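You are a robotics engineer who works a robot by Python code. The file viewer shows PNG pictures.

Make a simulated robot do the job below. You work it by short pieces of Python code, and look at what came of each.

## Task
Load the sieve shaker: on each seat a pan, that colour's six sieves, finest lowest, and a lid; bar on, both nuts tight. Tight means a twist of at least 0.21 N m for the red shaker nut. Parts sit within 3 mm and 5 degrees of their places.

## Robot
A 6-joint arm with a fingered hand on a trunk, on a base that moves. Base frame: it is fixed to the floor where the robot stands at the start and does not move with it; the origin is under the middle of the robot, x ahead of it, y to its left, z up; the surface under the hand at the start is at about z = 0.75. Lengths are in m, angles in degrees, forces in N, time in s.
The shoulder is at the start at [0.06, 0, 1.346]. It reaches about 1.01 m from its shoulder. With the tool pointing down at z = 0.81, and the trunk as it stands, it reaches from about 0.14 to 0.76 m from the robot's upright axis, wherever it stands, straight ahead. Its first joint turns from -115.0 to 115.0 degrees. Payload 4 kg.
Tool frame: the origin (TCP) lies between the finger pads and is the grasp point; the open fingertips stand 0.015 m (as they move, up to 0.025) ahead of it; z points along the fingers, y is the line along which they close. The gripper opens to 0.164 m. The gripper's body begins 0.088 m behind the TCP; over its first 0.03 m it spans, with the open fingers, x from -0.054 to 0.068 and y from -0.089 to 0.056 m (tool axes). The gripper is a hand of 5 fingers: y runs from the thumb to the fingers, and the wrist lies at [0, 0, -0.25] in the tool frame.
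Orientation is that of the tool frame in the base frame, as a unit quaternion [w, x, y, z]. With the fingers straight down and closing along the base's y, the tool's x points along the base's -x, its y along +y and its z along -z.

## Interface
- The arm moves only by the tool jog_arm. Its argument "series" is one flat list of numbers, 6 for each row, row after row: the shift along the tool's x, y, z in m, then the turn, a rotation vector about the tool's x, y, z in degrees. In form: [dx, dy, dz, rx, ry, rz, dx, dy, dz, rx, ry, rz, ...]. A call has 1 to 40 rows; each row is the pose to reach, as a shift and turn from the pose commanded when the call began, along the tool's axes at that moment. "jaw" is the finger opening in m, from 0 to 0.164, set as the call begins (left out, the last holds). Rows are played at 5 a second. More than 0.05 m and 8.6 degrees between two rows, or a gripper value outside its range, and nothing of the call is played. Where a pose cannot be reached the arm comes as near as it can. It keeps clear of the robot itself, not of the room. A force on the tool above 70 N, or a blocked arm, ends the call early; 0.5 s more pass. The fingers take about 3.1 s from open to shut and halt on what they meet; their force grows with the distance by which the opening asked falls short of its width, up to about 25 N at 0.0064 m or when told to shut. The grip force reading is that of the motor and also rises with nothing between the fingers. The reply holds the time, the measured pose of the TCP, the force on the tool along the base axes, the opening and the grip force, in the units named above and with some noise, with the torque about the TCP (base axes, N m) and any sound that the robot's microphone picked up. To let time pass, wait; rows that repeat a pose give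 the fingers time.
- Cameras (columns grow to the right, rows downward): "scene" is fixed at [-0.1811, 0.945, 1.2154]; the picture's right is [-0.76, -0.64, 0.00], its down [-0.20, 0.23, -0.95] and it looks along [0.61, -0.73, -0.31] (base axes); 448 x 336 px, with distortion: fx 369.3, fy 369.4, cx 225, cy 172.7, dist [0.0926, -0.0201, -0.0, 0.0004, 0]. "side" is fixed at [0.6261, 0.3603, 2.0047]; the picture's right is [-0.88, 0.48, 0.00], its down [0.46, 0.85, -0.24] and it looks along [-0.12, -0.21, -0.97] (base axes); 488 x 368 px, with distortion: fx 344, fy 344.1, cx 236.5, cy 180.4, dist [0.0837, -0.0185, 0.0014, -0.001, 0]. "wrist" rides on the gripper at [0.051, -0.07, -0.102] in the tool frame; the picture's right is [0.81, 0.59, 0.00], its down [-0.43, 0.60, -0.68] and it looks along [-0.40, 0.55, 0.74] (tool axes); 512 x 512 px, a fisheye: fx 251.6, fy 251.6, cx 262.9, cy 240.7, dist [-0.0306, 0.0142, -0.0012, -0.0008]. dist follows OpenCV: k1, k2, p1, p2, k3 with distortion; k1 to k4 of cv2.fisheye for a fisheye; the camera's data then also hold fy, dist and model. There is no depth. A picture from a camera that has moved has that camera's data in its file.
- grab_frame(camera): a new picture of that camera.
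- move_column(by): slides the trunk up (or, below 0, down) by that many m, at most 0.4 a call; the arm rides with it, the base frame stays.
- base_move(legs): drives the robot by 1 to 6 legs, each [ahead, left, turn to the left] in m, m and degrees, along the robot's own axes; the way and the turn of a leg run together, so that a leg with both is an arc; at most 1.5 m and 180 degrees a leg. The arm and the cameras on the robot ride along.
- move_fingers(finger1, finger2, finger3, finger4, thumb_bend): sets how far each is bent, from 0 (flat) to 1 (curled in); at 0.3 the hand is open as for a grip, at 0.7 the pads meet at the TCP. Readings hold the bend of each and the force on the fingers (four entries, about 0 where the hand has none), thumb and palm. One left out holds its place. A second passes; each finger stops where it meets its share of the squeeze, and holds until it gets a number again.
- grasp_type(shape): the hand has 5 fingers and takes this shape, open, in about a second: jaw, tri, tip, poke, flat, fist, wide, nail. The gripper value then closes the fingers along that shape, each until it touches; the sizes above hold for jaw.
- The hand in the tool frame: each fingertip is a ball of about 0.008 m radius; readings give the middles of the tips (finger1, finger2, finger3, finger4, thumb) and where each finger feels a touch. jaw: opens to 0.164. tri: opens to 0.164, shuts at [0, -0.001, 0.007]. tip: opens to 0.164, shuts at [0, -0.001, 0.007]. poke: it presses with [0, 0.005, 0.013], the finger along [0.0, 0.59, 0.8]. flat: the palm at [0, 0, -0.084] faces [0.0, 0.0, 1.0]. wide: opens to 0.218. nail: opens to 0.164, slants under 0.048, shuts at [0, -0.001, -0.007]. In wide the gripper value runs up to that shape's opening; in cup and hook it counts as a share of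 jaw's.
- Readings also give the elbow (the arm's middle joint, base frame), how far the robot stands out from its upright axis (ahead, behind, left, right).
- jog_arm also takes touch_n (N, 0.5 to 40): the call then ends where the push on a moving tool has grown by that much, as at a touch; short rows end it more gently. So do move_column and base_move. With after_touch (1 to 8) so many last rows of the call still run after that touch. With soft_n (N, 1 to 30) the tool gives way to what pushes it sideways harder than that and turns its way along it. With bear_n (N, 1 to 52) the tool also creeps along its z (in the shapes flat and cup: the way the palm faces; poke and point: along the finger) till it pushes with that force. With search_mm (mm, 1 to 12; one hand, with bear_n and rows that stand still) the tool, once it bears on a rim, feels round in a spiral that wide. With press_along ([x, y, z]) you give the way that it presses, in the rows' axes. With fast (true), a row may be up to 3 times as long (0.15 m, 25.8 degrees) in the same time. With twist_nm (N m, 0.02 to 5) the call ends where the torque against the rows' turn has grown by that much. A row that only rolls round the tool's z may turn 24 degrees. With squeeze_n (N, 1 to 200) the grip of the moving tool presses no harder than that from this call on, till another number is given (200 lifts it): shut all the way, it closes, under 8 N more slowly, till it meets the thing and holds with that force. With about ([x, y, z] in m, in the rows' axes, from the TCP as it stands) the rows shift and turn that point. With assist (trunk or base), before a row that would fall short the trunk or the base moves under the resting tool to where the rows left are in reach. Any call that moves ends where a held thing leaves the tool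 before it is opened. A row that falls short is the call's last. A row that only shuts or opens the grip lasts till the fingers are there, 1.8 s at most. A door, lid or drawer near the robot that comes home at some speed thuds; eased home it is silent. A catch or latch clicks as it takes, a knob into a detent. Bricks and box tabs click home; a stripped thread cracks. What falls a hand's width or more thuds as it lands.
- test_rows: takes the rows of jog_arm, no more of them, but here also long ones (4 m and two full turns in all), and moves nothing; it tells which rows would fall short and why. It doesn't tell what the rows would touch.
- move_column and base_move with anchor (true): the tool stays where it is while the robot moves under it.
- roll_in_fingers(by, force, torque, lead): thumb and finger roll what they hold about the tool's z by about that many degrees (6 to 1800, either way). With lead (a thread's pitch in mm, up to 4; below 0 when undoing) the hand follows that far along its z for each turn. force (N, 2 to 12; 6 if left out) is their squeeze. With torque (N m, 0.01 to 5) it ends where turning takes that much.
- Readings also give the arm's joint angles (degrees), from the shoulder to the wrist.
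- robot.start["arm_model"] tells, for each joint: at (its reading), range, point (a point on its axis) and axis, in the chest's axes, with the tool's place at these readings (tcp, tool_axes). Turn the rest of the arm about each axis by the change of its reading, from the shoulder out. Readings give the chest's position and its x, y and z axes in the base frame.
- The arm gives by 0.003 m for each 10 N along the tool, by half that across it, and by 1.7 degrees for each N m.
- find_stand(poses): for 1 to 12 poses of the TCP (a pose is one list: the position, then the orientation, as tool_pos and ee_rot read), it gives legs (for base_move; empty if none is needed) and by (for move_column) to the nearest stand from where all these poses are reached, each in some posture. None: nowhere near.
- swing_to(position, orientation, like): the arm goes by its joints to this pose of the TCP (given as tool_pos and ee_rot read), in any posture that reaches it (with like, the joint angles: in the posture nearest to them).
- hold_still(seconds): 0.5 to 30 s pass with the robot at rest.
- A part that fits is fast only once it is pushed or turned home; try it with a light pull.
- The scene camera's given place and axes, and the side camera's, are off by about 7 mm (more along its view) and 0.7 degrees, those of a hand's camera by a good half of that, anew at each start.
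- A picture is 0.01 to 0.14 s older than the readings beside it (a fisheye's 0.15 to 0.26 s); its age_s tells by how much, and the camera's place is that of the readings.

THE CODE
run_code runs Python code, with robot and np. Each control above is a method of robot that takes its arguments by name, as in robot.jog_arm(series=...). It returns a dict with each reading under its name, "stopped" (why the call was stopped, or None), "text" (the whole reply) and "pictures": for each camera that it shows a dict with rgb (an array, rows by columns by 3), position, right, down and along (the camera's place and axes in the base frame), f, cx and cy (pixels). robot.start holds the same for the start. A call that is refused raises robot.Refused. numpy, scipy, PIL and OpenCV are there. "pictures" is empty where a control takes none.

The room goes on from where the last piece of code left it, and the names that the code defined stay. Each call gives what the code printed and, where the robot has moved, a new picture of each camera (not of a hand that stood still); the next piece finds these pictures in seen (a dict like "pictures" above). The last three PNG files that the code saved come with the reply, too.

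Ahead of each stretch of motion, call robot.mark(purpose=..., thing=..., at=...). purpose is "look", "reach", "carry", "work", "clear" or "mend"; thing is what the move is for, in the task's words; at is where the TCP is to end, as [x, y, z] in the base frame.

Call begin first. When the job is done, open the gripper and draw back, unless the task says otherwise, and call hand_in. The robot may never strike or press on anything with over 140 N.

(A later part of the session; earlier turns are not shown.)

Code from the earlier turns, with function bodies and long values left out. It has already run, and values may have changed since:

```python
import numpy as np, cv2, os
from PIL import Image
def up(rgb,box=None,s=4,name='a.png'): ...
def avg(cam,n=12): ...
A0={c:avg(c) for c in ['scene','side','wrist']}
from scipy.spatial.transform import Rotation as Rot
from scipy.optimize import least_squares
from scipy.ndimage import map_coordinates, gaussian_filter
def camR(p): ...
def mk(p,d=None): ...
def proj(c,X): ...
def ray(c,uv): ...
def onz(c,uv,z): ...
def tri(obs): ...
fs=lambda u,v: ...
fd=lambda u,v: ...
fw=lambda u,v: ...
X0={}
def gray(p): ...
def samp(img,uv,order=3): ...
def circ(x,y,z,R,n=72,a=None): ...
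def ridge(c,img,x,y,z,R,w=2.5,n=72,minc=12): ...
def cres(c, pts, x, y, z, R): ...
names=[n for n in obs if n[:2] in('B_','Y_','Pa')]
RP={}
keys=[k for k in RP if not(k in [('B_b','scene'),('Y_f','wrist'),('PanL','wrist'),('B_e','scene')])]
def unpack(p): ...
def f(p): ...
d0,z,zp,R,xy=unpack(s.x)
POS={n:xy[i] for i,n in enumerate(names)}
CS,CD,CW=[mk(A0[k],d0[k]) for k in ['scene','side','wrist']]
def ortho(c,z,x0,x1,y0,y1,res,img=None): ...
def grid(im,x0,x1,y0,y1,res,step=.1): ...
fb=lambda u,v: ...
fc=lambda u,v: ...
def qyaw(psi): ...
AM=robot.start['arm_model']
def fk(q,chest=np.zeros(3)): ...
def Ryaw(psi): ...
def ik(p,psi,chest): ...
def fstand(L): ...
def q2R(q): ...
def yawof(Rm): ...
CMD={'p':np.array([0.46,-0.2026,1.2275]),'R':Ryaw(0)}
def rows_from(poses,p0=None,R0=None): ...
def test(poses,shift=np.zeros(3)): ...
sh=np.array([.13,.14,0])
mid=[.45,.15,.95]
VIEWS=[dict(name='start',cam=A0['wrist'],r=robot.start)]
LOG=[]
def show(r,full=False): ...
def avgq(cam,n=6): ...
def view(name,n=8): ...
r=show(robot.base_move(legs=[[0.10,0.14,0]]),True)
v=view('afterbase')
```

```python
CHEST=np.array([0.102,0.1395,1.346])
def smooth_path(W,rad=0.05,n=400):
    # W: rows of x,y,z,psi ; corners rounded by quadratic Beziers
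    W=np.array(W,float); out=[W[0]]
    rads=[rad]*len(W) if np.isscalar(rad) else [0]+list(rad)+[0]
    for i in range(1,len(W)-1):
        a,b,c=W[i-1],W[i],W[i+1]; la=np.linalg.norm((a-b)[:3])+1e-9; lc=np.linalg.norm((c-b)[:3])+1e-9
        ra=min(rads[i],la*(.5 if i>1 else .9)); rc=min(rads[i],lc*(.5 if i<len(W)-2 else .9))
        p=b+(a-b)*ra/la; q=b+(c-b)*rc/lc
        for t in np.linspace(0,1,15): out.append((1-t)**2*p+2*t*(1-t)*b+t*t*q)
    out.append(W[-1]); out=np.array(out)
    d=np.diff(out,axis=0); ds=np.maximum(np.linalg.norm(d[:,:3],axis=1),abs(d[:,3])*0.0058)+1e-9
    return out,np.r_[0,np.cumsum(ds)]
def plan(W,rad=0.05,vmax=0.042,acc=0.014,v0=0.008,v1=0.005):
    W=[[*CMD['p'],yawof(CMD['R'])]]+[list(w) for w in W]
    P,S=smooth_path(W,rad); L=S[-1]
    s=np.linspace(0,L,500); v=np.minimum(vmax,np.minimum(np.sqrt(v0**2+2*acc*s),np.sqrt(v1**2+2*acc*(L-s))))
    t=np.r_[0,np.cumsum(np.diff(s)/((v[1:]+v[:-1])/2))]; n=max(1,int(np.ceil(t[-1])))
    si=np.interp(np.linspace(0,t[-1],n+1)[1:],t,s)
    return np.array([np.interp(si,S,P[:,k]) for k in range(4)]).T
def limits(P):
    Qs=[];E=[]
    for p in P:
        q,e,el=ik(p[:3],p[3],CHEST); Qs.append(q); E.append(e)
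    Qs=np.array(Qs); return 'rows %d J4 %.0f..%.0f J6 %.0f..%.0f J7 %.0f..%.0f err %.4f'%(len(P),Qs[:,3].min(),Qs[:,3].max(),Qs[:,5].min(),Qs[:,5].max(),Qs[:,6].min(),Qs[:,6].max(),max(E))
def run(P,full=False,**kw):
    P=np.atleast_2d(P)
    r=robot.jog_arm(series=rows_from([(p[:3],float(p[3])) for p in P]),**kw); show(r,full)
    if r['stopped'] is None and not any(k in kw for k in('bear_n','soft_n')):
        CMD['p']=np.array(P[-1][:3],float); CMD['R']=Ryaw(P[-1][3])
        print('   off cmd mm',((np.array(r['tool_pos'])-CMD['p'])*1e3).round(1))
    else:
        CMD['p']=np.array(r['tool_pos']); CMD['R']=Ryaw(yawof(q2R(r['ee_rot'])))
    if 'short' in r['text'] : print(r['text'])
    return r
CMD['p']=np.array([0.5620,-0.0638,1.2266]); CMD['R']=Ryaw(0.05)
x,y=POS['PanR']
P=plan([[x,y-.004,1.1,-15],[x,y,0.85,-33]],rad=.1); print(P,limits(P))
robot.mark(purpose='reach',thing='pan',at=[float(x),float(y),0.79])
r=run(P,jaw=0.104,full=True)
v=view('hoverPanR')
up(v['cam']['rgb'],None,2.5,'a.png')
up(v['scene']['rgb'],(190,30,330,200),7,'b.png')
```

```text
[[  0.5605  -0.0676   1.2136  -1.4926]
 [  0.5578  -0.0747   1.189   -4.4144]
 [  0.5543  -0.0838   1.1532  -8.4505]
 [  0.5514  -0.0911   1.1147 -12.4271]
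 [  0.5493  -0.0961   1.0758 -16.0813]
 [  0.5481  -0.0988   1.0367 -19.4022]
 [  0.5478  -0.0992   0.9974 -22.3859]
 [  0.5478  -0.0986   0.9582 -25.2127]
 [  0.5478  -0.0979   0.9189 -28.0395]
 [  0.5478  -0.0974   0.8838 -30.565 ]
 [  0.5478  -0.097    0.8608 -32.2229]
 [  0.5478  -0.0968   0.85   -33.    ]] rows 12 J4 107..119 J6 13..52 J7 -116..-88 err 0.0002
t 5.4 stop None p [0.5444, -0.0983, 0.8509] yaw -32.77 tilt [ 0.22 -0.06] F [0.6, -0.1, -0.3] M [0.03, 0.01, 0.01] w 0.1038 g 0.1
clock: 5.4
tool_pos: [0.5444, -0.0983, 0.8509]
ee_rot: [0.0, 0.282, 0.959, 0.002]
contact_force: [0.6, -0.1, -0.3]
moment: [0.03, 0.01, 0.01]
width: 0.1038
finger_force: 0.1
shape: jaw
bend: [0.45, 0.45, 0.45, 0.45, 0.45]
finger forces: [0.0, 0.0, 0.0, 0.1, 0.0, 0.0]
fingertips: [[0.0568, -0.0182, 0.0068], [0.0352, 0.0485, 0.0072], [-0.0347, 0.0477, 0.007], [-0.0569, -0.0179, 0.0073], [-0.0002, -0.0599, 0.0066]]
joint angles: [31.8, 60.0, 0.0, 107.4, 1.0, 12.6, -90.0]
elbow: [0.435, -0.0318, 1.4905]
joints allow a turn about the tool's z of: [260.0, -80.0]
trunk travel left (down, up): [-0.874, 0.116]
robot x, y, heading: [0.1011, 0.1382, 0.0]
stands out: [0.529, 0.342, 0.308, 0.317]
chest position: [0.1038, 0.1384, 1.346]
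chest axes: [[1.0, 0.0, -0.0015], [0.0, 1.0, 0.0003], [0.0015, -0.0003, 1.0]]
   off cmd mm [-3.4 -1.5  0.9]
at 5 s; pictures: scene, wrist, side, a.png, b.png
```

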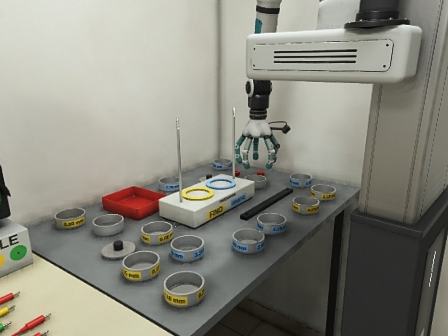

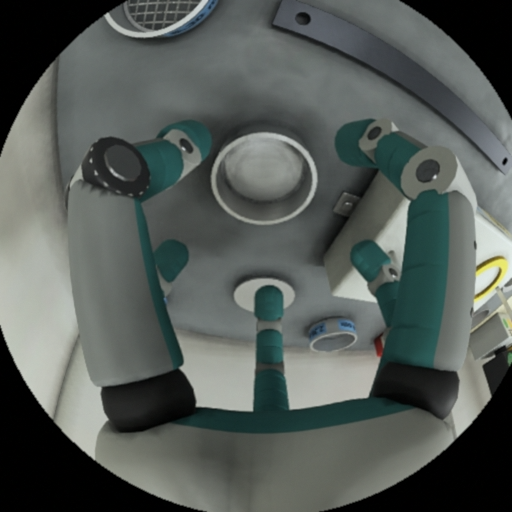

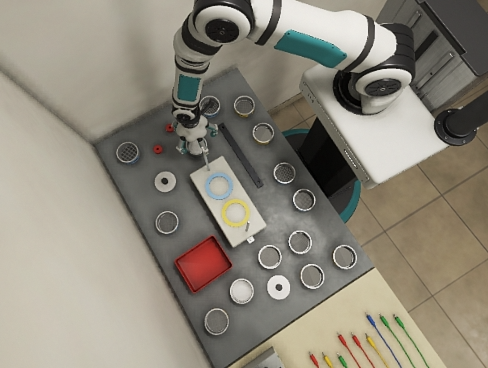

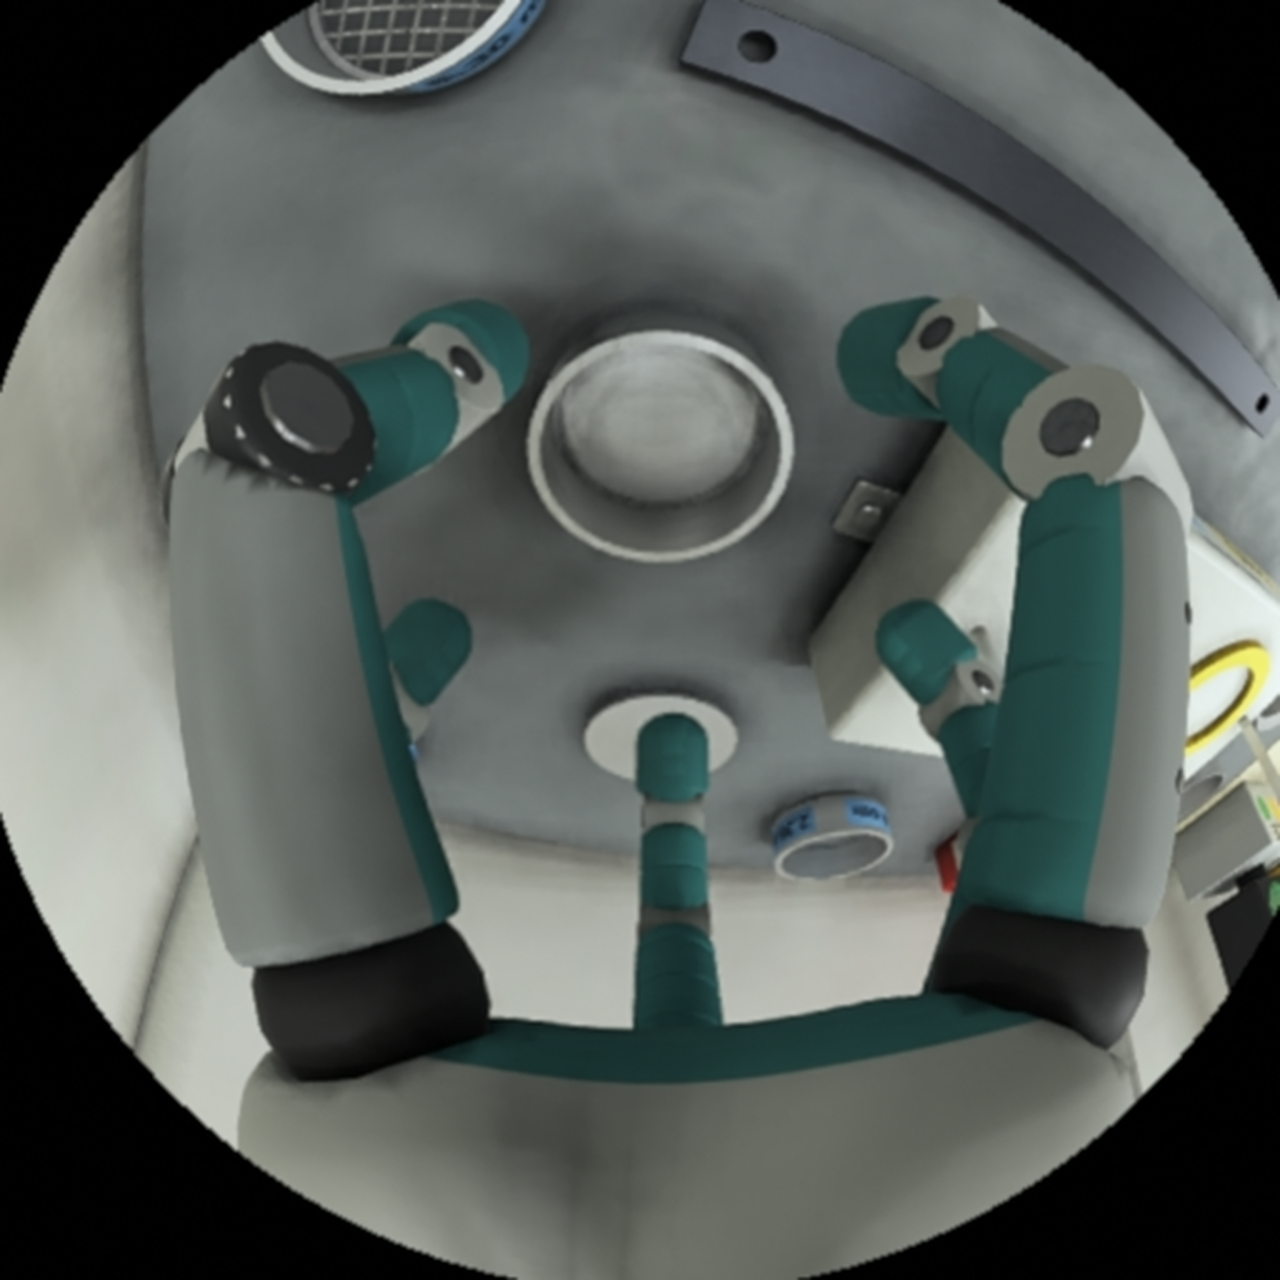

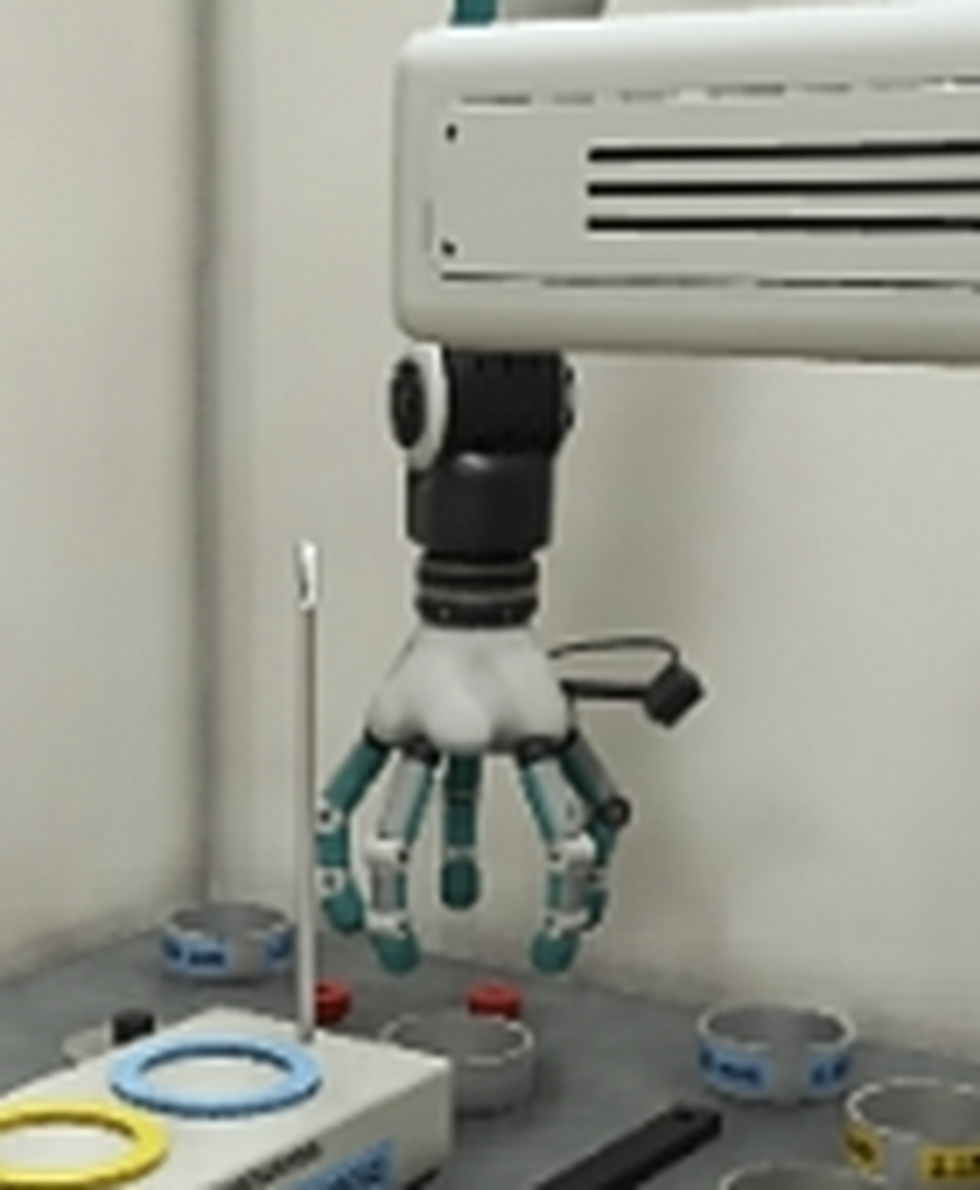

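```python
def normals(U):
    T=np.roll(U,-1,0)-np.roll(U,1,0); T/=np.linalg.norm(T,axis=1)[:,None]; N=np.c_[T[:,1],-T[:,0]]
    if ((U-U.mean(0))*N).sum()<0: N=-N
    return N
def valid(c,U):
    h,w=c['rgb'].shape[:2]; ok=(U[:,0]>4)&(U[:,0]<w-5)&(U[:,1]>4)&(U[:,1]<h-5)
    if c['model']=='fisheye': ok&=np.hypot(U[:,0]-c['cx'],U[:,1]-c['cy'])<262
    if 'mask' in c:
        ui=np.clip(U.round().astype(int),0,[w-1,h-1]); ok&=~c['mask'][ui[:,1],ui[:,0]]
    return ok
def band(c,img,x,y,z,R,hw=0.0017,w=2.5,n=90,minc=6):
    # middles of the bright rim band, by its two edges
    U=proj(c,circ(x,y,z,R,n)); N=normals(U); ok=valid(c,U)
    H=np.abs(((proj(c,circ(x,y,z,R+hw,n))-U)*N).sum(1)); H=np.maximum(H,0.9)
    s=np.arange(-w,w+.01,.1); out=[]
    def S(off): return samp(img,U[:,None,:]+N[:,None,:]*(s[None,:,None]+off[:,None,None]))
    g1=S(-H+.6)-S(-H-.6); g2=S(H-.6)-S(H+.6); V=g1+g2
    for i in np.where(ok)[0]:
        j=np.argmax(V[i])
        if 0<j<len(s)-1 and min(g1[i,j],g2[i,j])>minc: out.append(U[i]+N[i]*s[j])
    return np.array(out).reshape(-1,2)
def edge(c,img,x,y,z,R,sign,w=2.5,n=90,minc=6,arc=None):
    U=proj(c,circ(x,y,z,R,n)); N=normals(U); ok=valid(c,U)
    if arc is not None:
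        a=np.linspace(0,2*np.pi,n,endpoint=False); ok&=np.cos(a-arc[0])>np.cos(arc[1])
    s=np.arange(-w,w+.01,.1); out=[]
    S=lambda o:samp(img,U[:,None,:]+N[:,None,:]*(s[None,:,None]+o))
    V=(S(.6)-S(-.6)); V=V*sign if sign else abs(V)
    for i in np.where(ok)[0]:
        j=np.argmax(V[i])
        if 0<j<len(s)-1 and V[i,j]>minc: out.append(U[i]+N[i]*s[j])
    return np.array(out).reshape(-1,2)
def fitrim(c,x,y,z,R=0.0375,freez=False,w0=5,img=None):
    img=gaussian_filter(gray(c),.5) if img is None else img
    for it,w in enumerate([w0,max(2,w0/2),1.5,1.2]):
        pts=band(c,img,x,y,z,R,w=w)
        if len(pts)<14: return None
        if freez and it>0:
            s=least_squares(lambda p:cres(c,pts,*p,R),[x,y,z],loss='cauchy',f_scale=.4,x_scale=1e-3); x,y,z=s.x
        else:
            s=least_squares(lambda p:cres(c,pts,*p,z,R),[x,y],loss='soft_l1' if it==0 else 'cauchy',f_scale=.5,x_scale=1e-3); x,y=s.x
    return np.array([x,y,z]),pts[abs(s.fun)<.8],np.median(abs(s.fun))
def overlay(c,curves=(),pts=(),box=None,s=2.5,name='a.png'):
    box=box or (0,0,c['rgb'].shape[1],c['rgb'].shape[0])
    im=Image.fromarray(c['rgb']).crop(box); im=np.array(im.resize((int(im.width*s),int(im.height*s)),Image.LANCZOS))
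    T=lambda U:((np.asarray(U)+.5-np.array(box[:2]))*s-.5)
    for X in curves:
        for u in T(proj(c,X)): cv2.circle(im,(int(round(u[0]*8)),int(round(u[1]*8))),8,(255,0,255),-1,cv2.LINE_AA,3)
    for U in pts:
        for u in T(U): cv2.circle(im,(int(round(u[0]*8)),int(round(u[1]*8))),8,(255,0,0),-1,cv2.LINE_AA,3)
    Image.fromarray(im).save(name)
ZT=0.7887
for v in VIEWS:
    c=mk(v['cam'],d0['wrist']); v['rims']={}
    for n in names:
        o=fitrim(c,*POS[n],ZT,w0=5 if v['name']=='hoverPanR' else 2.5)
        if o is not None and len(o[1])>=22 and o[2]<.3:
            v['rims'][n]=o[1]; print(v['name'],n,((o[0][:2]-POS[n])*1e3).round(1),len(o[1]),round(o[2],2))
v=VIEWS[-1]; c=mk(v['cam'],d0['wrist'])
o=fitrim(c,*POS['PanR'],ZT,freez=True); print(o[0],o[2])
img=gaussian_filter(gray(c),.5)
for R0,sg in((.0358,1),(.0392,-1)):
    pts=edge(c,img,*o[0],R0,sg,w=2); s=least_squares(lambda p:cres(c,pts,p[0],p[1],o[0][2],p[2]),[*o[0][:2],R0],loss='cauchy',f_scale=.4,x_scale=1e-3); print(s.x,len(pts),np.median(abs(s.fun)))
overlay(c,[circ(*POS[n],ZT,.0375,36) for n in ['PanR','B_a','B_e']]+[[X0['H1'],X0['H2']]],v['rims'].values())
def unroll(c,x,y,zt,R=.0393,h=.032,res=.0002,name=None,span=80):
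    a0=np.arctan2(c['C'][1]-y,c['C'][0]-x); a=a0+np.arange(-np.radians(span),np.radians(span),res/R); zz=np.arange(zt+.002,zt-h,-res)
    Aa,Z=np.meshgrid(a,zz); U=proj(c,np.c_[x+R*np.cos(Aa.ravel()),y+R*np.sin(Aa.ravel()),Z.ravel()]).reshape(Z.shape+(2,)).astype(np.float32)
    im=np.clip(cv2.remap(c['f32'],U[...,0],U[...,1],cv2.INTER_CUBIC),0,255); im=np.clip(im*(230/np.percentile(im,98)),0,255).astype(np.uint8)
    if name: cv2.putText(im,name,(2,12),0,.45,(255,0,255),1)
    return im
Image.fromarray(np.vstack([np.hstack([unroll(c,*POS[n],ZT,name=n) for n in ['B_a','B_e']])]+[np.hstack([unroll(CS,*POS[n],ZT,name=n) for n in l]) for l in [('Y_a','Y_b'),('Y_c','Y_d'),('Y_e','Y_f'),('B_c','B_d'),('B_e','B_f'),('B_a','B_b')]])).save('b.png')
```

```text
start B_a [ 0.4 -0.3] 89 0.1
start Y_a [ 0.1 -0.3] 89 0.1
start Y_b [ 0.2 -0.5] 90 0.09
start B_b [-0.1 -0.5] 73 0.1
start PanR [-0.3 -0.5] 67 0.0
start B_c [ 0.1 -0.4] 90 0.01
start B_d [-0.1 -0.5] 86 0.1
start B_e [-0.2 -0.7] 89 0.1
start B_f [ 0.2 -0.7] 82 0.1
start Y_c [ 0.2 -1.4] 73 0.0
start Y_e [ 0. -1.] 35 0.02
start PanL [-0.6 -1.1] 53 0.1
start Y_f [-1.8 -2.3] 25 0.07
afterbase B_a [0.8 0.7] 53 0.0
afterbase Y_a [1.  0.8] 51 0.02
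afterbase Y_b [0.8 0.5] 90 0.0
afterbase B_b [-0.4  0.9] 34 0.1
afterbase PanR [0.3 0.9] 84 0.1
afterbase B_c [ 0.9 -0.1] 29 0.1
afterbase B_e [-0.9  0. ] 90 0.1
afterbase B_f [ 0.9 -1. ] 81 0.1
afterbase Y_c [ 0.4 -1.2] 69 0.1
afterbase Y_e [ 0.3 -1.1] 62 0.1
afterbase PanL [-0.3 -2. ] 81 0.1
afterbase Y_f [-1.3 -2.4] 60 0.1
hoverPanR B_a [ 1.7 -0.1] 26 0.05
hoverPanR B_e [1.9 1.9] 76 0.08
[ 0.5486 -0.0963  0.7898] 0.09423737114446609
[ 0.5486 -0.0963  0.0356] 86 0.0757165173946194
[ 0.5486 -0.0962  0.0393] 90 0.09043422303120702
at 5 s; pictures: a.png, b.png
```

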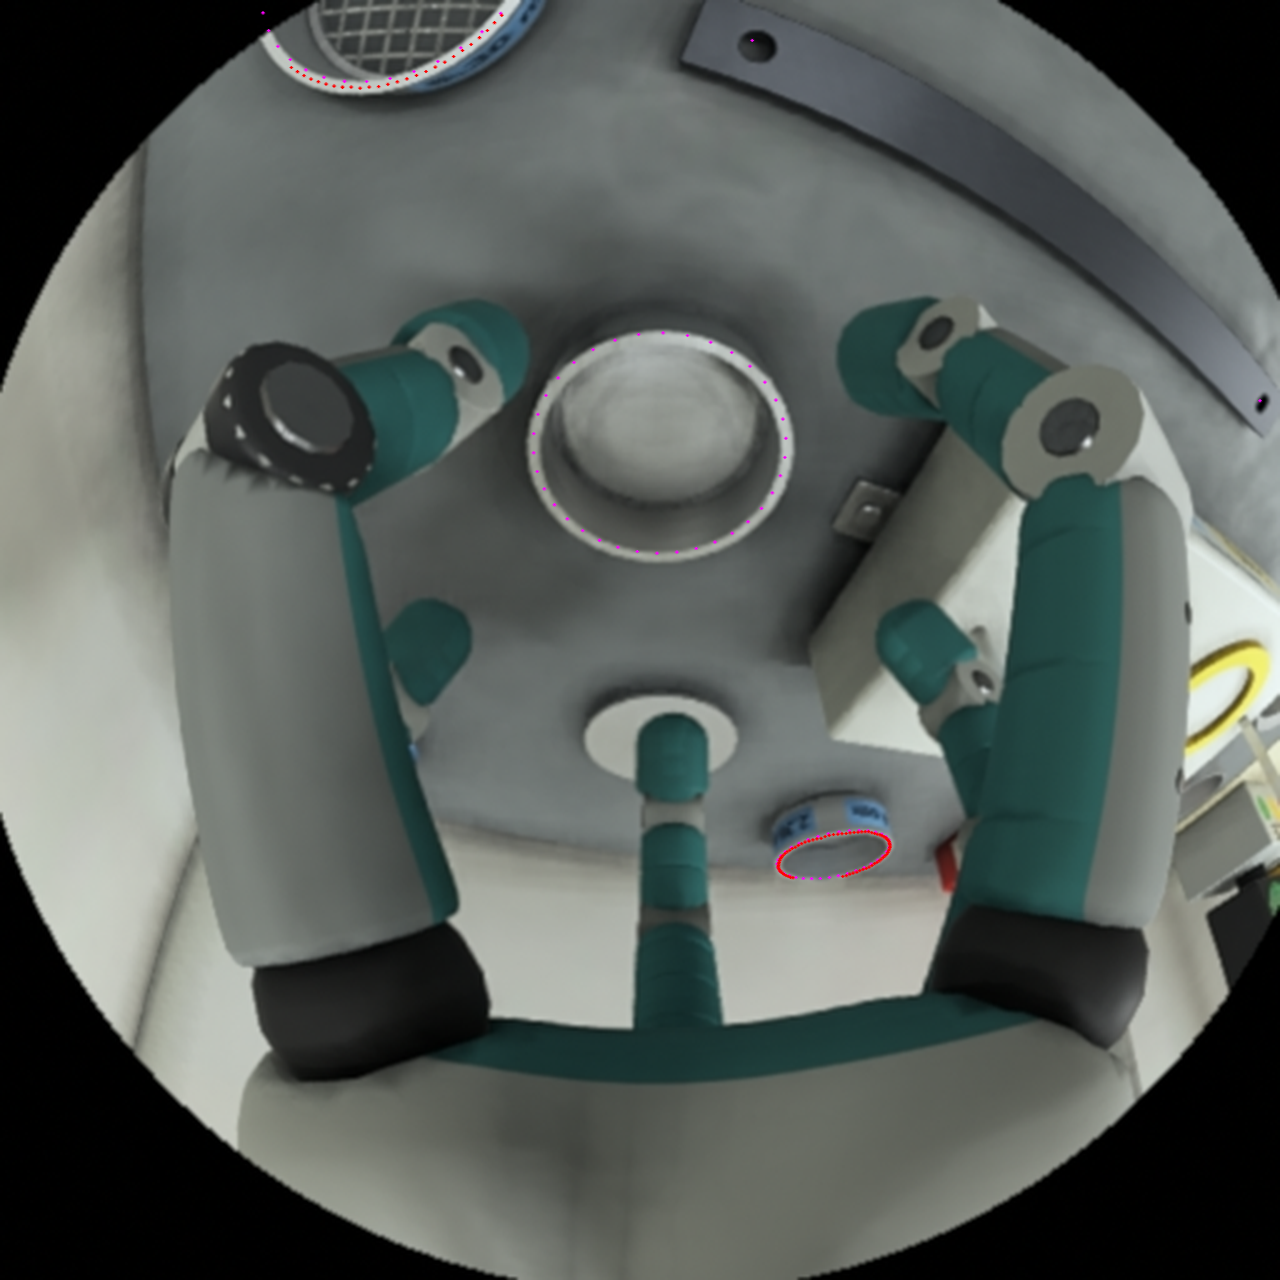

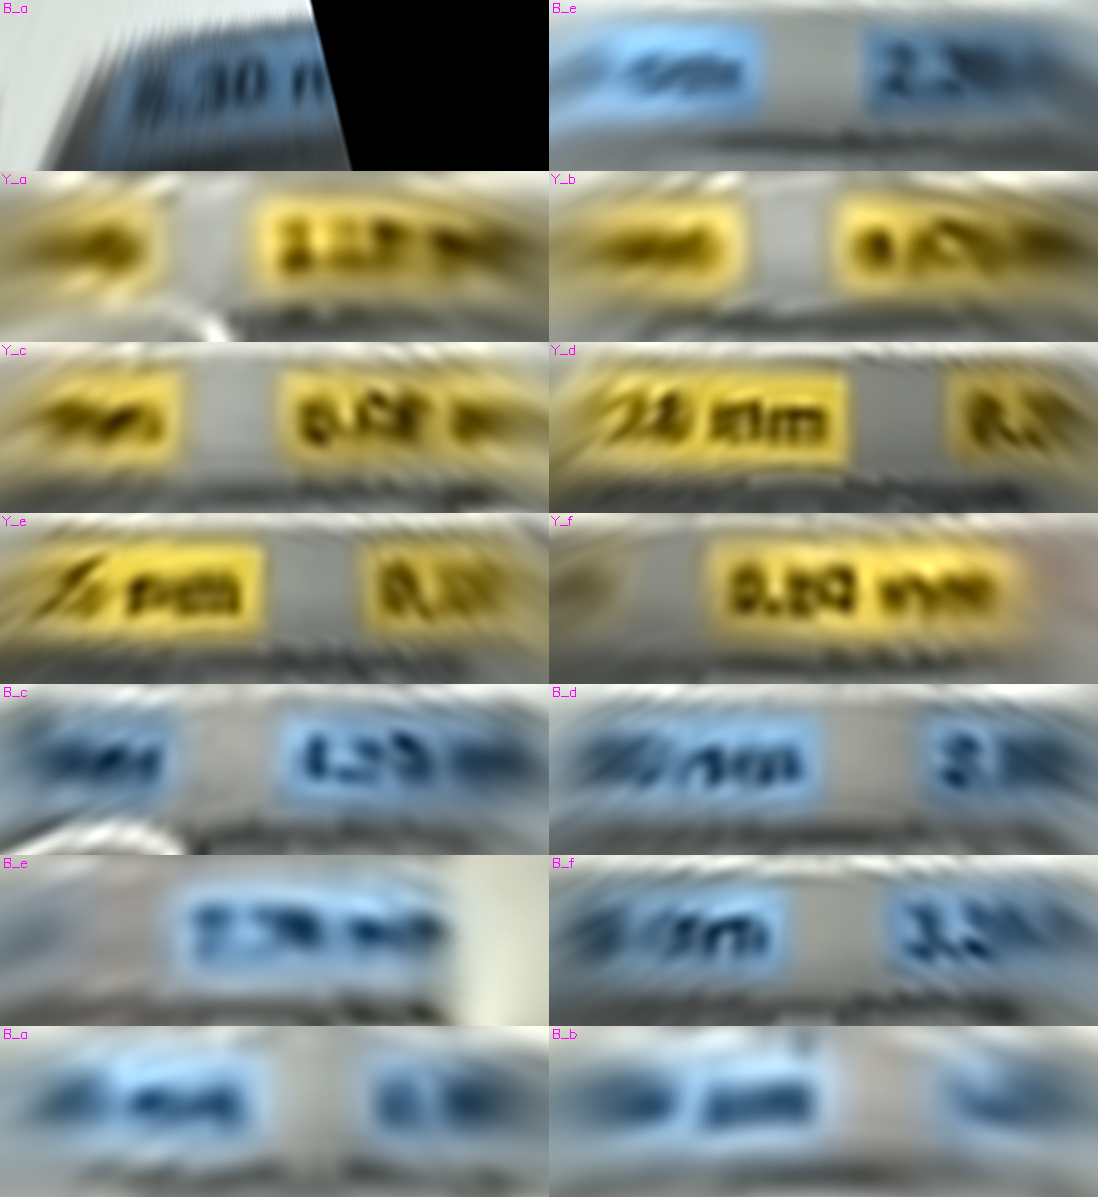

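```python
def run(P,full=False,**kw):
    P=np.atleast_2d(P)
    r=robot.jog_arm(series=rows_from([(p[:3],float(p[3])) for p in P]),**kw); show(r,full)
    print('   off aim mm',((np.array(r['tool_pos'])-P[-1][:3])*1e3).round(1))
    CMD['p']=np.array(r['tool_pos'])
    CMD['R']=Ryaw(P[-1][3]) if r['stopped'] is None else Ryaw(yawof(q2R(r['ee_rot'])))
    if 'short' in r['text'] or 'sound' in r['text']: print(r['text'])
    return r
def still(n=1,full=False,**kw):
    r=robot.jog_arm(series=[0.]*(6*n),**kw); show(r,full); CMD['p']=np.array(r['tool_pos'])
    if 'sound' in r['text'] and not full: print(r['text'])
    return r
def tipcircle(r):
    T=np.array(r['fingertips']); s=least_squares(lambda p:np.hypot(T[:,0]-p[0],T[:,1]-p[1])-p[2],[0,0,.047]); return s.x,s.fun
CMD['p']=np.array(LOG[-1]['tool_pos'])
x,y=0.5486,-0.0963
P=plan([[x,y,.82,-33],[x,y,.785,-33]],rad=.02,vmax=.025); print(P)
r=run(P)
r=still(jaw=0.05,squeeze_n=10,full=True)
print(tipcircle(r))
v=view('gripPanR')
up(v['cam']['rgb'],None,2.5,'a.png')
```

```text
[[  0.5461  -0.0975   0.838  -33.    ]
 [  0.5482  -0.0965   0.8161 -33.    ]
 [  0.5486  -0.0963   0.7953 -33.    ]
 [  0.5486  -0.0963   0.785  -33.    ]]
t 6.6 stop None p [0.5496, -0.0948, 0.7841] yaw -32.77 tilt [0.36 0.01] F [-0.4, -0.5, -0.1] M [0.01, -0.03, -0.01] w 0.1038 g 0.1
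   off aim mm [ 1.   1.5 -0.9]
t 8.2 stop None p [0.5495, -0.0948, 0.7842] yaw -32.77 tilt [ 0.22 -0.06] F [-0.9, 0.7, -0.7] M [0.03, 0.02, -0.03] w 0.0717 g 10.1
clock: 8.2
tool_pos: [0.5495, -0.0948, 0.7842]
ee_rot: [0.0, 0.282, 0.959, 0.002]
contact_force: [-0.9, 0.7, -0.7]
mean force: [0.08, 0.09, 0.34]
moment: [0.03, 0.02, -0.03]
width: 0.0717
finger_force: 10.1
shape: jaw
bend: [0.53, 0.53, 0.52, 0.52, 0.52]
finger forces: [8.3, 9.4, 9.4, 9.6, 10.1, 0.0]
fingertips: [[0.0404, -0.0138, 0.0058], [0.0257, 0.0358, 0.0061], [-0.0263, 0.0359, 0.0064], [-0.0419, -0.0137, 0.0055], [-0.0006, -0.0441, 0.007]]
touch: [[0.0349, -0.0122, 0.006], [0.0217, 0.0315, 0.0057], [-0.0223, 0.0319, 0.0058], [-0.0377, -0.0122, 0.0066], [-0.0006, -0.0393, 0.0067]]
joint angles: [31.2, 70.4, 0.0, 99.8, 1.3, 9.9, -89.6]
elbow: [0.4551, -0.0399, 1.4281]
joints allow a turn about the tool's z of: [260.0, -80.0]
trunk travel left (down, up): [-0.874, 0.116]
robot x, y, heading: [0.1011, 0.1382, 0.0]
stands out: [0.527, 0.342, 0.308, 0.308]
chest position: [0.1039, 0.1383, 1.346]
chest axes: [[1.0, 0.0, -0.0016], [0.0, 1.0, 0.0003], [0.0016, -0.0003, 1.0]]
(array([-0.0006,  0.0003,  0.0439]), array([-0.0005,  0.0003, -0.    , -0.0003,  0.0005]))
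at 8 s; pictures: scene, wrist, side, a.png
```

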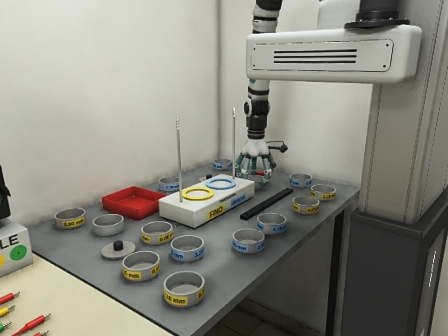

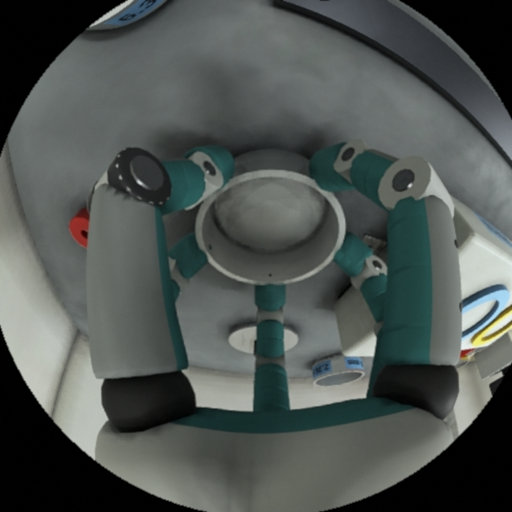

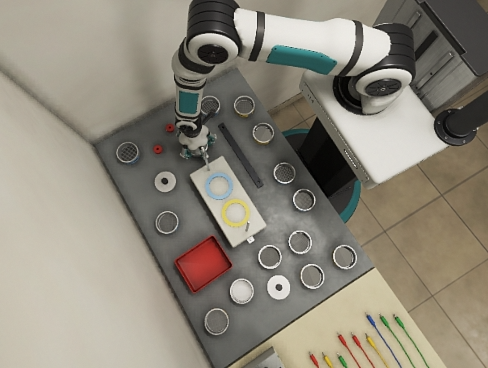

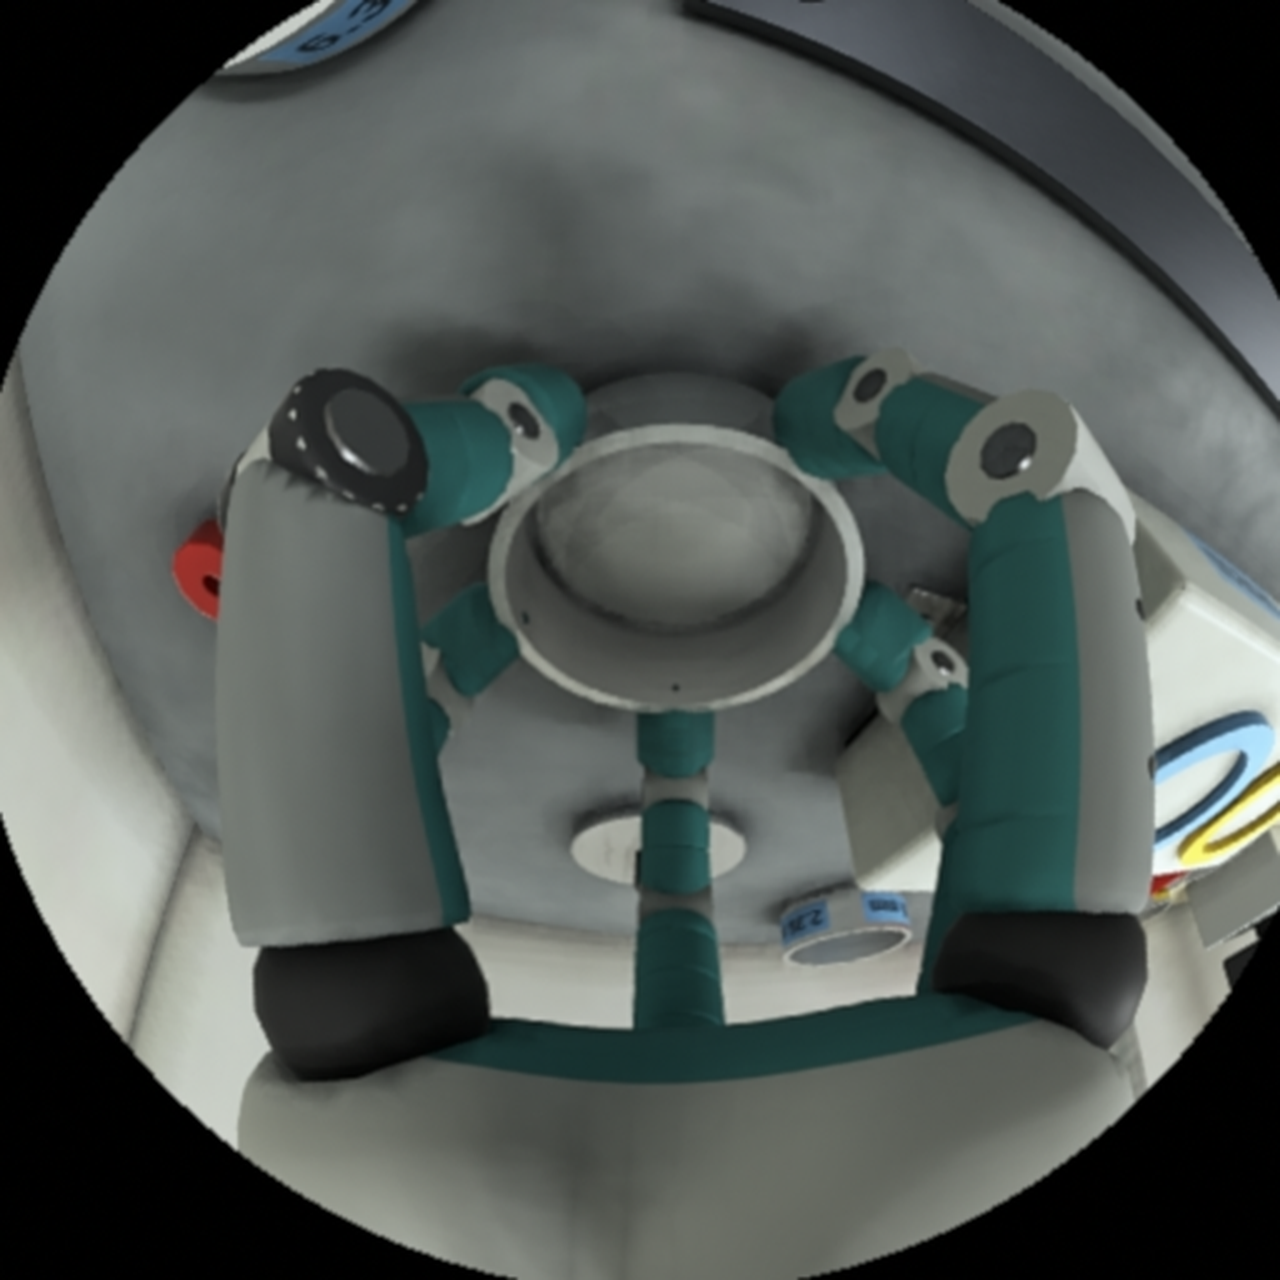

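```python
FIX={'scene':A0['scene'],'side':A0['side']}
PAR={'he':d0['wrist'].copy(),'scene':d0['scene'].copy(),'side':d0['side'].copy(),'zt':np.array([ZT]),'R':np.array([.0375]),
     'zs':np.array([.8195,.815]),'rs':np.array([.0355,.05])}
for n in names: PAR[n]=POS[n].copy()
for n in ['SeatB','SeatY']: PAR[n]=X0[n][:2].copy()
def vcam(name,P=None):
    P=PAR if P is None else P
    if name in FIX: return mk(FIX[name],P[name])
    v=[v for v in VIEWS if v['name']==name][0]; c=mk(v['cam'],P['he'])
    if 'v_'+name in P:
        d=P['v_'+name]; c['C']=c['C']+d[:3]; c['R']=Rot.from_rotvec(d[3:]).as_matrix()@c['R']
    return c
OBS={}   # (view,key) -> (pts, function of P giving x,y,z,R, sigma)
def rimf(n): return lambda P:(P[n][0],P[n][1],P['zt'][0],P['R'][0])
for (n,k) in keys:
    if k in FIX: OBS[k,n]=(RP[n,k],rimf(n),.5 if k=='scene' else .4)
def addrims(vn,ns,w0=3,minn=25,skip=()):
    c=vcam(vn); img=gaussian_filter(gray(c),.5)
    for n in ns:
        o=fitrim(c,*PAR[n],PAR['zt'][0],w0=w0,img=img)
        if o is not None and len(o[1])>=minn and o[2]<.25:
            OBS[vn,n]=(o[1],rimf(n),.5); print(vn,n,((o[0][:2]-PAR[n])*1e3).round(1),len(o[1]),round(o[2],2))
for v in VIEWS[:3]:
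    for n,p in v['rims'].items():
        if len(p)>40 or v['name']=='hoverPanR': OBS[v['name'],n]=(p,rimf(n),.5)
addrims('hoverPanR',['PanR'],w0=4); addrims('gripPanR',['B_e'],w0=4)
def seatf(n,iz,ir): return lambda P:(P[n][0],P[n][1],P['zs'][iz],P['rs'][ir])
def addseat(vn,n,w=2.):
    c=vcam(vn); F=c['f32']; img=gaussian_filter(F[...,0] if n=='SeatB' else F[...,2],.5)
    x,y=PAR[n]; a0=np.arctan2(c['C'][1]-y,c['C'][0]-x); k=0
    for iz,ir,a,sg in[(0,1,a0+np.pi,1),(1,1,a0,1),(0,0,a0,-1),(1,0,a0+np.pi,-1)]:
        pts=edge(c,img,x,y,PAR['zs'][iz],PAR['rs'][ir],sg,w=w,arc=(a,1.3),minc=10)
        if len(pts)>8: OBS[vn,n+str(iz)+str(ir)]=(pts,seatf(n,iz,ir),.7); k+=len(pts)
    print(vn,n,k)
for vn in['side','scene','start','afterbase']:
    for n in['SeatB','SeatY']: addseat(vn,n)
PTS={}  # (view,key)->(uv,sigma)
EXTRA=[]
def BA(verbose=True):
    for k in set(k[0] for k in list(OBS)+list(PTS)):
        if k not in FIX and 'v_'+k not in PAR: PAR['v_'+k]=np.zeros(6)
    ks=list(PAR); sz=np.cumsum([0]+[len(PAR[k]) for k in ks]); p0=np.concatenate([PAR[k] for k in ks])
    un=lambda p:{k:p[sz[i]:sz[i+1]] for i,k in enumerate(ks)}
    # freeze the angle of each point on its circle for speed
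    def prep(P):
        out={}; cc={}
        for k,(pts,fn,sg) in OBS.items():
            if k[0] not in cc: cc[k[0]]=vcam(k[0],P)
            c=cc[k[0]]; x,y,z,R=fn(P); Q=onz(c,pts,z); a=np.arctan2(Q[:,1]-y,Q[:,0]-x)
            for it in range(4):
                U=proj(c,circ(x,y,z,R,a=a)); T=(proj(c,circ(x,y,z,R,a=a+1e-3))-U)/1e-3
                a=a+np.clip(((pts-U)*T).sum(1)/(T*T).sum(1),-.3,.3)
            T/=np.linalg.norm(T,axis=1)[:,None]; out[k]=(np.cos(a),np.sin(a),np.c_[T[:,1],-T[:,0]])
        return out
    vs=sorted(set(k[0] for k in list(OBS)+list(PTS)))
    def f(p,parts=False):
        P=un(p); r=[]; tag=[]
        for vn in vs:
            c=vcam(vn,P); kk=[k for k in OBS if k[0]==vn]
            if kk:
                X=[]
                for k in kk:
                    x,y,z,R=OBS[k][1](P); ca,sa,N=pre[k]; X.append(np.c_[x+R*ca,y+R*sa,np.full(len(ca),z)])
                U=proj(c,np.vstack(X)); i=0
                for k in kk:
                    pts,_,sg=OBS[k]; r.append(((pts-U[i:i+len(pts)])*pre[k][2]).sum(1)/sg); i+=len(pts); tag.append(k)
            for k,(uv,sg) in PTS.items():
                if k[0]==vn: r.append((proj(c,P[k[1]])[0]-uv)/sg); tag.append(k)
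        if parts: return dict(zip(tag,r))
        r=[np.sign(x)*np.sqrt(2*(np.sqrt(1+(2*x)**2)-1))/2 for x in r]
        for k in ['scene','side','he']:
            s=1 if k!='he' else .55
            r.append(P[k][:3]/(s*np.array([.004,.004,.006]))); r.append(P[k][3:]/(s*np.radians(.45)))
        for k in ks:
            if k.startswith('v_'): r.append(P[k][:3]/.0005); r.append(P[k][3:]/np.radians(.1))
        for e in EXTRA: r.append(e(P))
        return np.concatenate(r)
    for it in range(2):
        pre=prep(un(p0)); s=least_squares(f,p0,x_scale=1e-3,max_nfev=12); p0=s.x
    PAR.update({k:v.copy() for k,v in un(s.x).items()})
    sd=un(np.sqrt(np.diag(np.linalg.pinv(s.jac.T@s.jac))))
    if verbose:
        for k in ks:
            if len(PAR[k])==6: print(k,(PAR[k][:3]*1e3).round(1),np.degrees(PAR[k][3:]).round(2),(sd[k][:3]*1e3).round(1))
            else: print(k,PAR[k],(sd[k]*1e3).round(1))
        print({k:round(float(np.median(abs(v))),2) for k,v in f(s.x,True).items() if np.median(abs(v))>.6})
BA()
for vn in['side','scene','start','afterbase']:
    for n in['SeatB','SeatY']: addseat(vn,n,1.2)
BA()
c=vcam('gripPanR'); o=fitrim(c,*PAR['PanR'],PAR['zt'][0],freez=True); print(o[0],len(o[1]),o[2],'in tool',q2R(LOG[-1]['ee_rot']).T@(o[0]-LOG[-1]['tool_pos']))
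cur=[circ(*PAR[n],PAR['zs'][iz],PAR['rs'][ir],40) for n in['SeatB','SeatY'] for iz in(0,) for ir in(0,1)]
overlay(vcam('afterbase'),cur,box=(250,90,390,290),s=7)
overlay(vcam('gripPanR'),cur,box=(430,260,512,370),s=10,name='b.png')
```

```text
gripPanR B_e [-0.   1.7] 56 0.09
side SeatB 152
side SeatY 148
scene SeatB 145
scene SeatY 145
start SeatB 136
start SeatY 152
afterbase SeatB 114
afterbase SeatY 148
he [ 0.1 -0.2 -1.1] [ 0.29  0.06 -0.06] [1.1 1.6 1.8]
scene [ 1.2 -0.1  6.1] [0.11 0.19 0.31] [2.8 2.2 2.4]
side [ 2.1  3.5 -2. ] [-0.07 -0.02  0.27] [2.2 2.  2.5]
zt [0.7896] [2.2]
R [0.0374] [0.1]
zs [0.8178 0.8177] [2.2 2.2]
rs [0.0337 0.0498] [0.2 0.2]
B_a [ 0.4305 -0.2131] [1.2 1.1]
Y_a [ 0.3129 -0.1497] [1.2 1.2]
Y_b [ 0.305  -0.0172] [1.2 1.2]
B_b [ 0.7836 -0.1913] [1.2 1.2]
PanR [ 0.5485 -0.0962] [1.1 1.1]
B_c [0.3148 0.1564] [1.3 1.2]
B_d [0.3043 0.2758] [1.4 1.3]
B_e [0.7702 0.1122] [1.2 1.3]
B_f [0.3947 0.3964] [1.5 1.4]
Y_c [0.5121 0.3894] [1.5 1.4]
Y_d [0.2869 0.511 ] [1.7 1.6]
Y_e [0.4179 0.5123] [1.7 1.5]
PanL [0.6505 0.4402] [1.5 1.4]
Y_f [0.7676 0.4819] [1.6 1.5]
SeatB [0.5506 0.0924] [1.2 1.1]
SeatY [0.545  0.2047] [1.3 1.2]
v_start [ 0.5  0.7 -0.5] [-0.    0.02  0.06] [0.4 0.4 0.4]
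v_gripPanR [ 0.1 -0.3  0. ] [-0.02  0.   -0.08] [0.5 0.5 0.4]
v_afterbase [-0.5 -0.7  0.9] [ 0.03 -0.03  0.06] [0.4 0.4 0.4]
v_hoverPanR [-0.1  0.3 -0.5] [-0.01  0.07 -0.02] [0.4 0.4 0.4]
{}
side SeatB 148
side SeatY 147
scene SeatB 145
scene SeatY 143
start SeatB 141
start SeatY 152
afterbase SeatB 117
afterbase SeatY 148
he [ 0.  -0.2 -1.1] [ 0.29  0.07 -0.07] [1.1 1.6 1.8]
scene [ 1.2 -0.1  6.2] [0.1  0.19 0.31] [2.8 2.2 2.4]
side [ 2.   3.7 -1.9] [-0.06 -0.01  0.26] [2.2 2.  2.5]
zt [0.7896] [2.2]
R [0.0374] [0.1]
zs [0.8179 0.8177] [2.2 2.2]
rs [0.0336 0.0498] [0.2 0.2]
B_a [ 0.4305 -0.2131] [1.2 1.1]
Y_a [ 0.3129 -0.1498] [1.2 1.2]
Y_b [ 0.305  -0.0173] [1.2 1.2]
B_b [ 0.7836 -0.1913] [1.2 1.2]
PanR [ 0.5485 -0.0962] [1.1 1.1]
B_c [0.3147 0.1563] [1.3 1.2]
B_d [0.3043 0.2757] [1.4 1.3]
B_e [0.7702 0.1122] [1.2 1.3]
B_f [0.3947 0.3964] [1.5 1.4]
Y_c [0.512  0.3893] [1.5 1.4]
Y_d [0.2869 0.5109] [1.7 1.6]
Y_e [0.4179 0.5122] [1.7 1.5]
PanL [0.6504 0.4401] [1.5 1.4]
Y_f [0.7675 0.4818] [1.6 1.5]
SeatB [0.5506 0.0925] [1.2 1.1]
SeatY [0.5449 0.2047] [1.3 1.2]
v_start [ 0.5  0.7 -0.5] [-0.    0.02  0.06] [0.4 0.4 0.4]
v_gripPanR [ 0.1 -0.3  0. ] [-0.02  0.   -0.08] [0.5 0.5 0.4]
v_afterbase [-0.5 -0.7  0.9] [ 0.03 -0.02  0.06] [0.4 0.4 0.4]
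v_hoverPanR [-0.1  0.3 -0.5] [-0.01  0.07 -0.02] [0.4 0.4 0.4]
{}
[ 0.5471 -0.0909  0.7902] 74 0.10298303892725728 in tool [ 0.0041  0.002  -0.0059]
at 8 s; pictures: a.png, b.png
```

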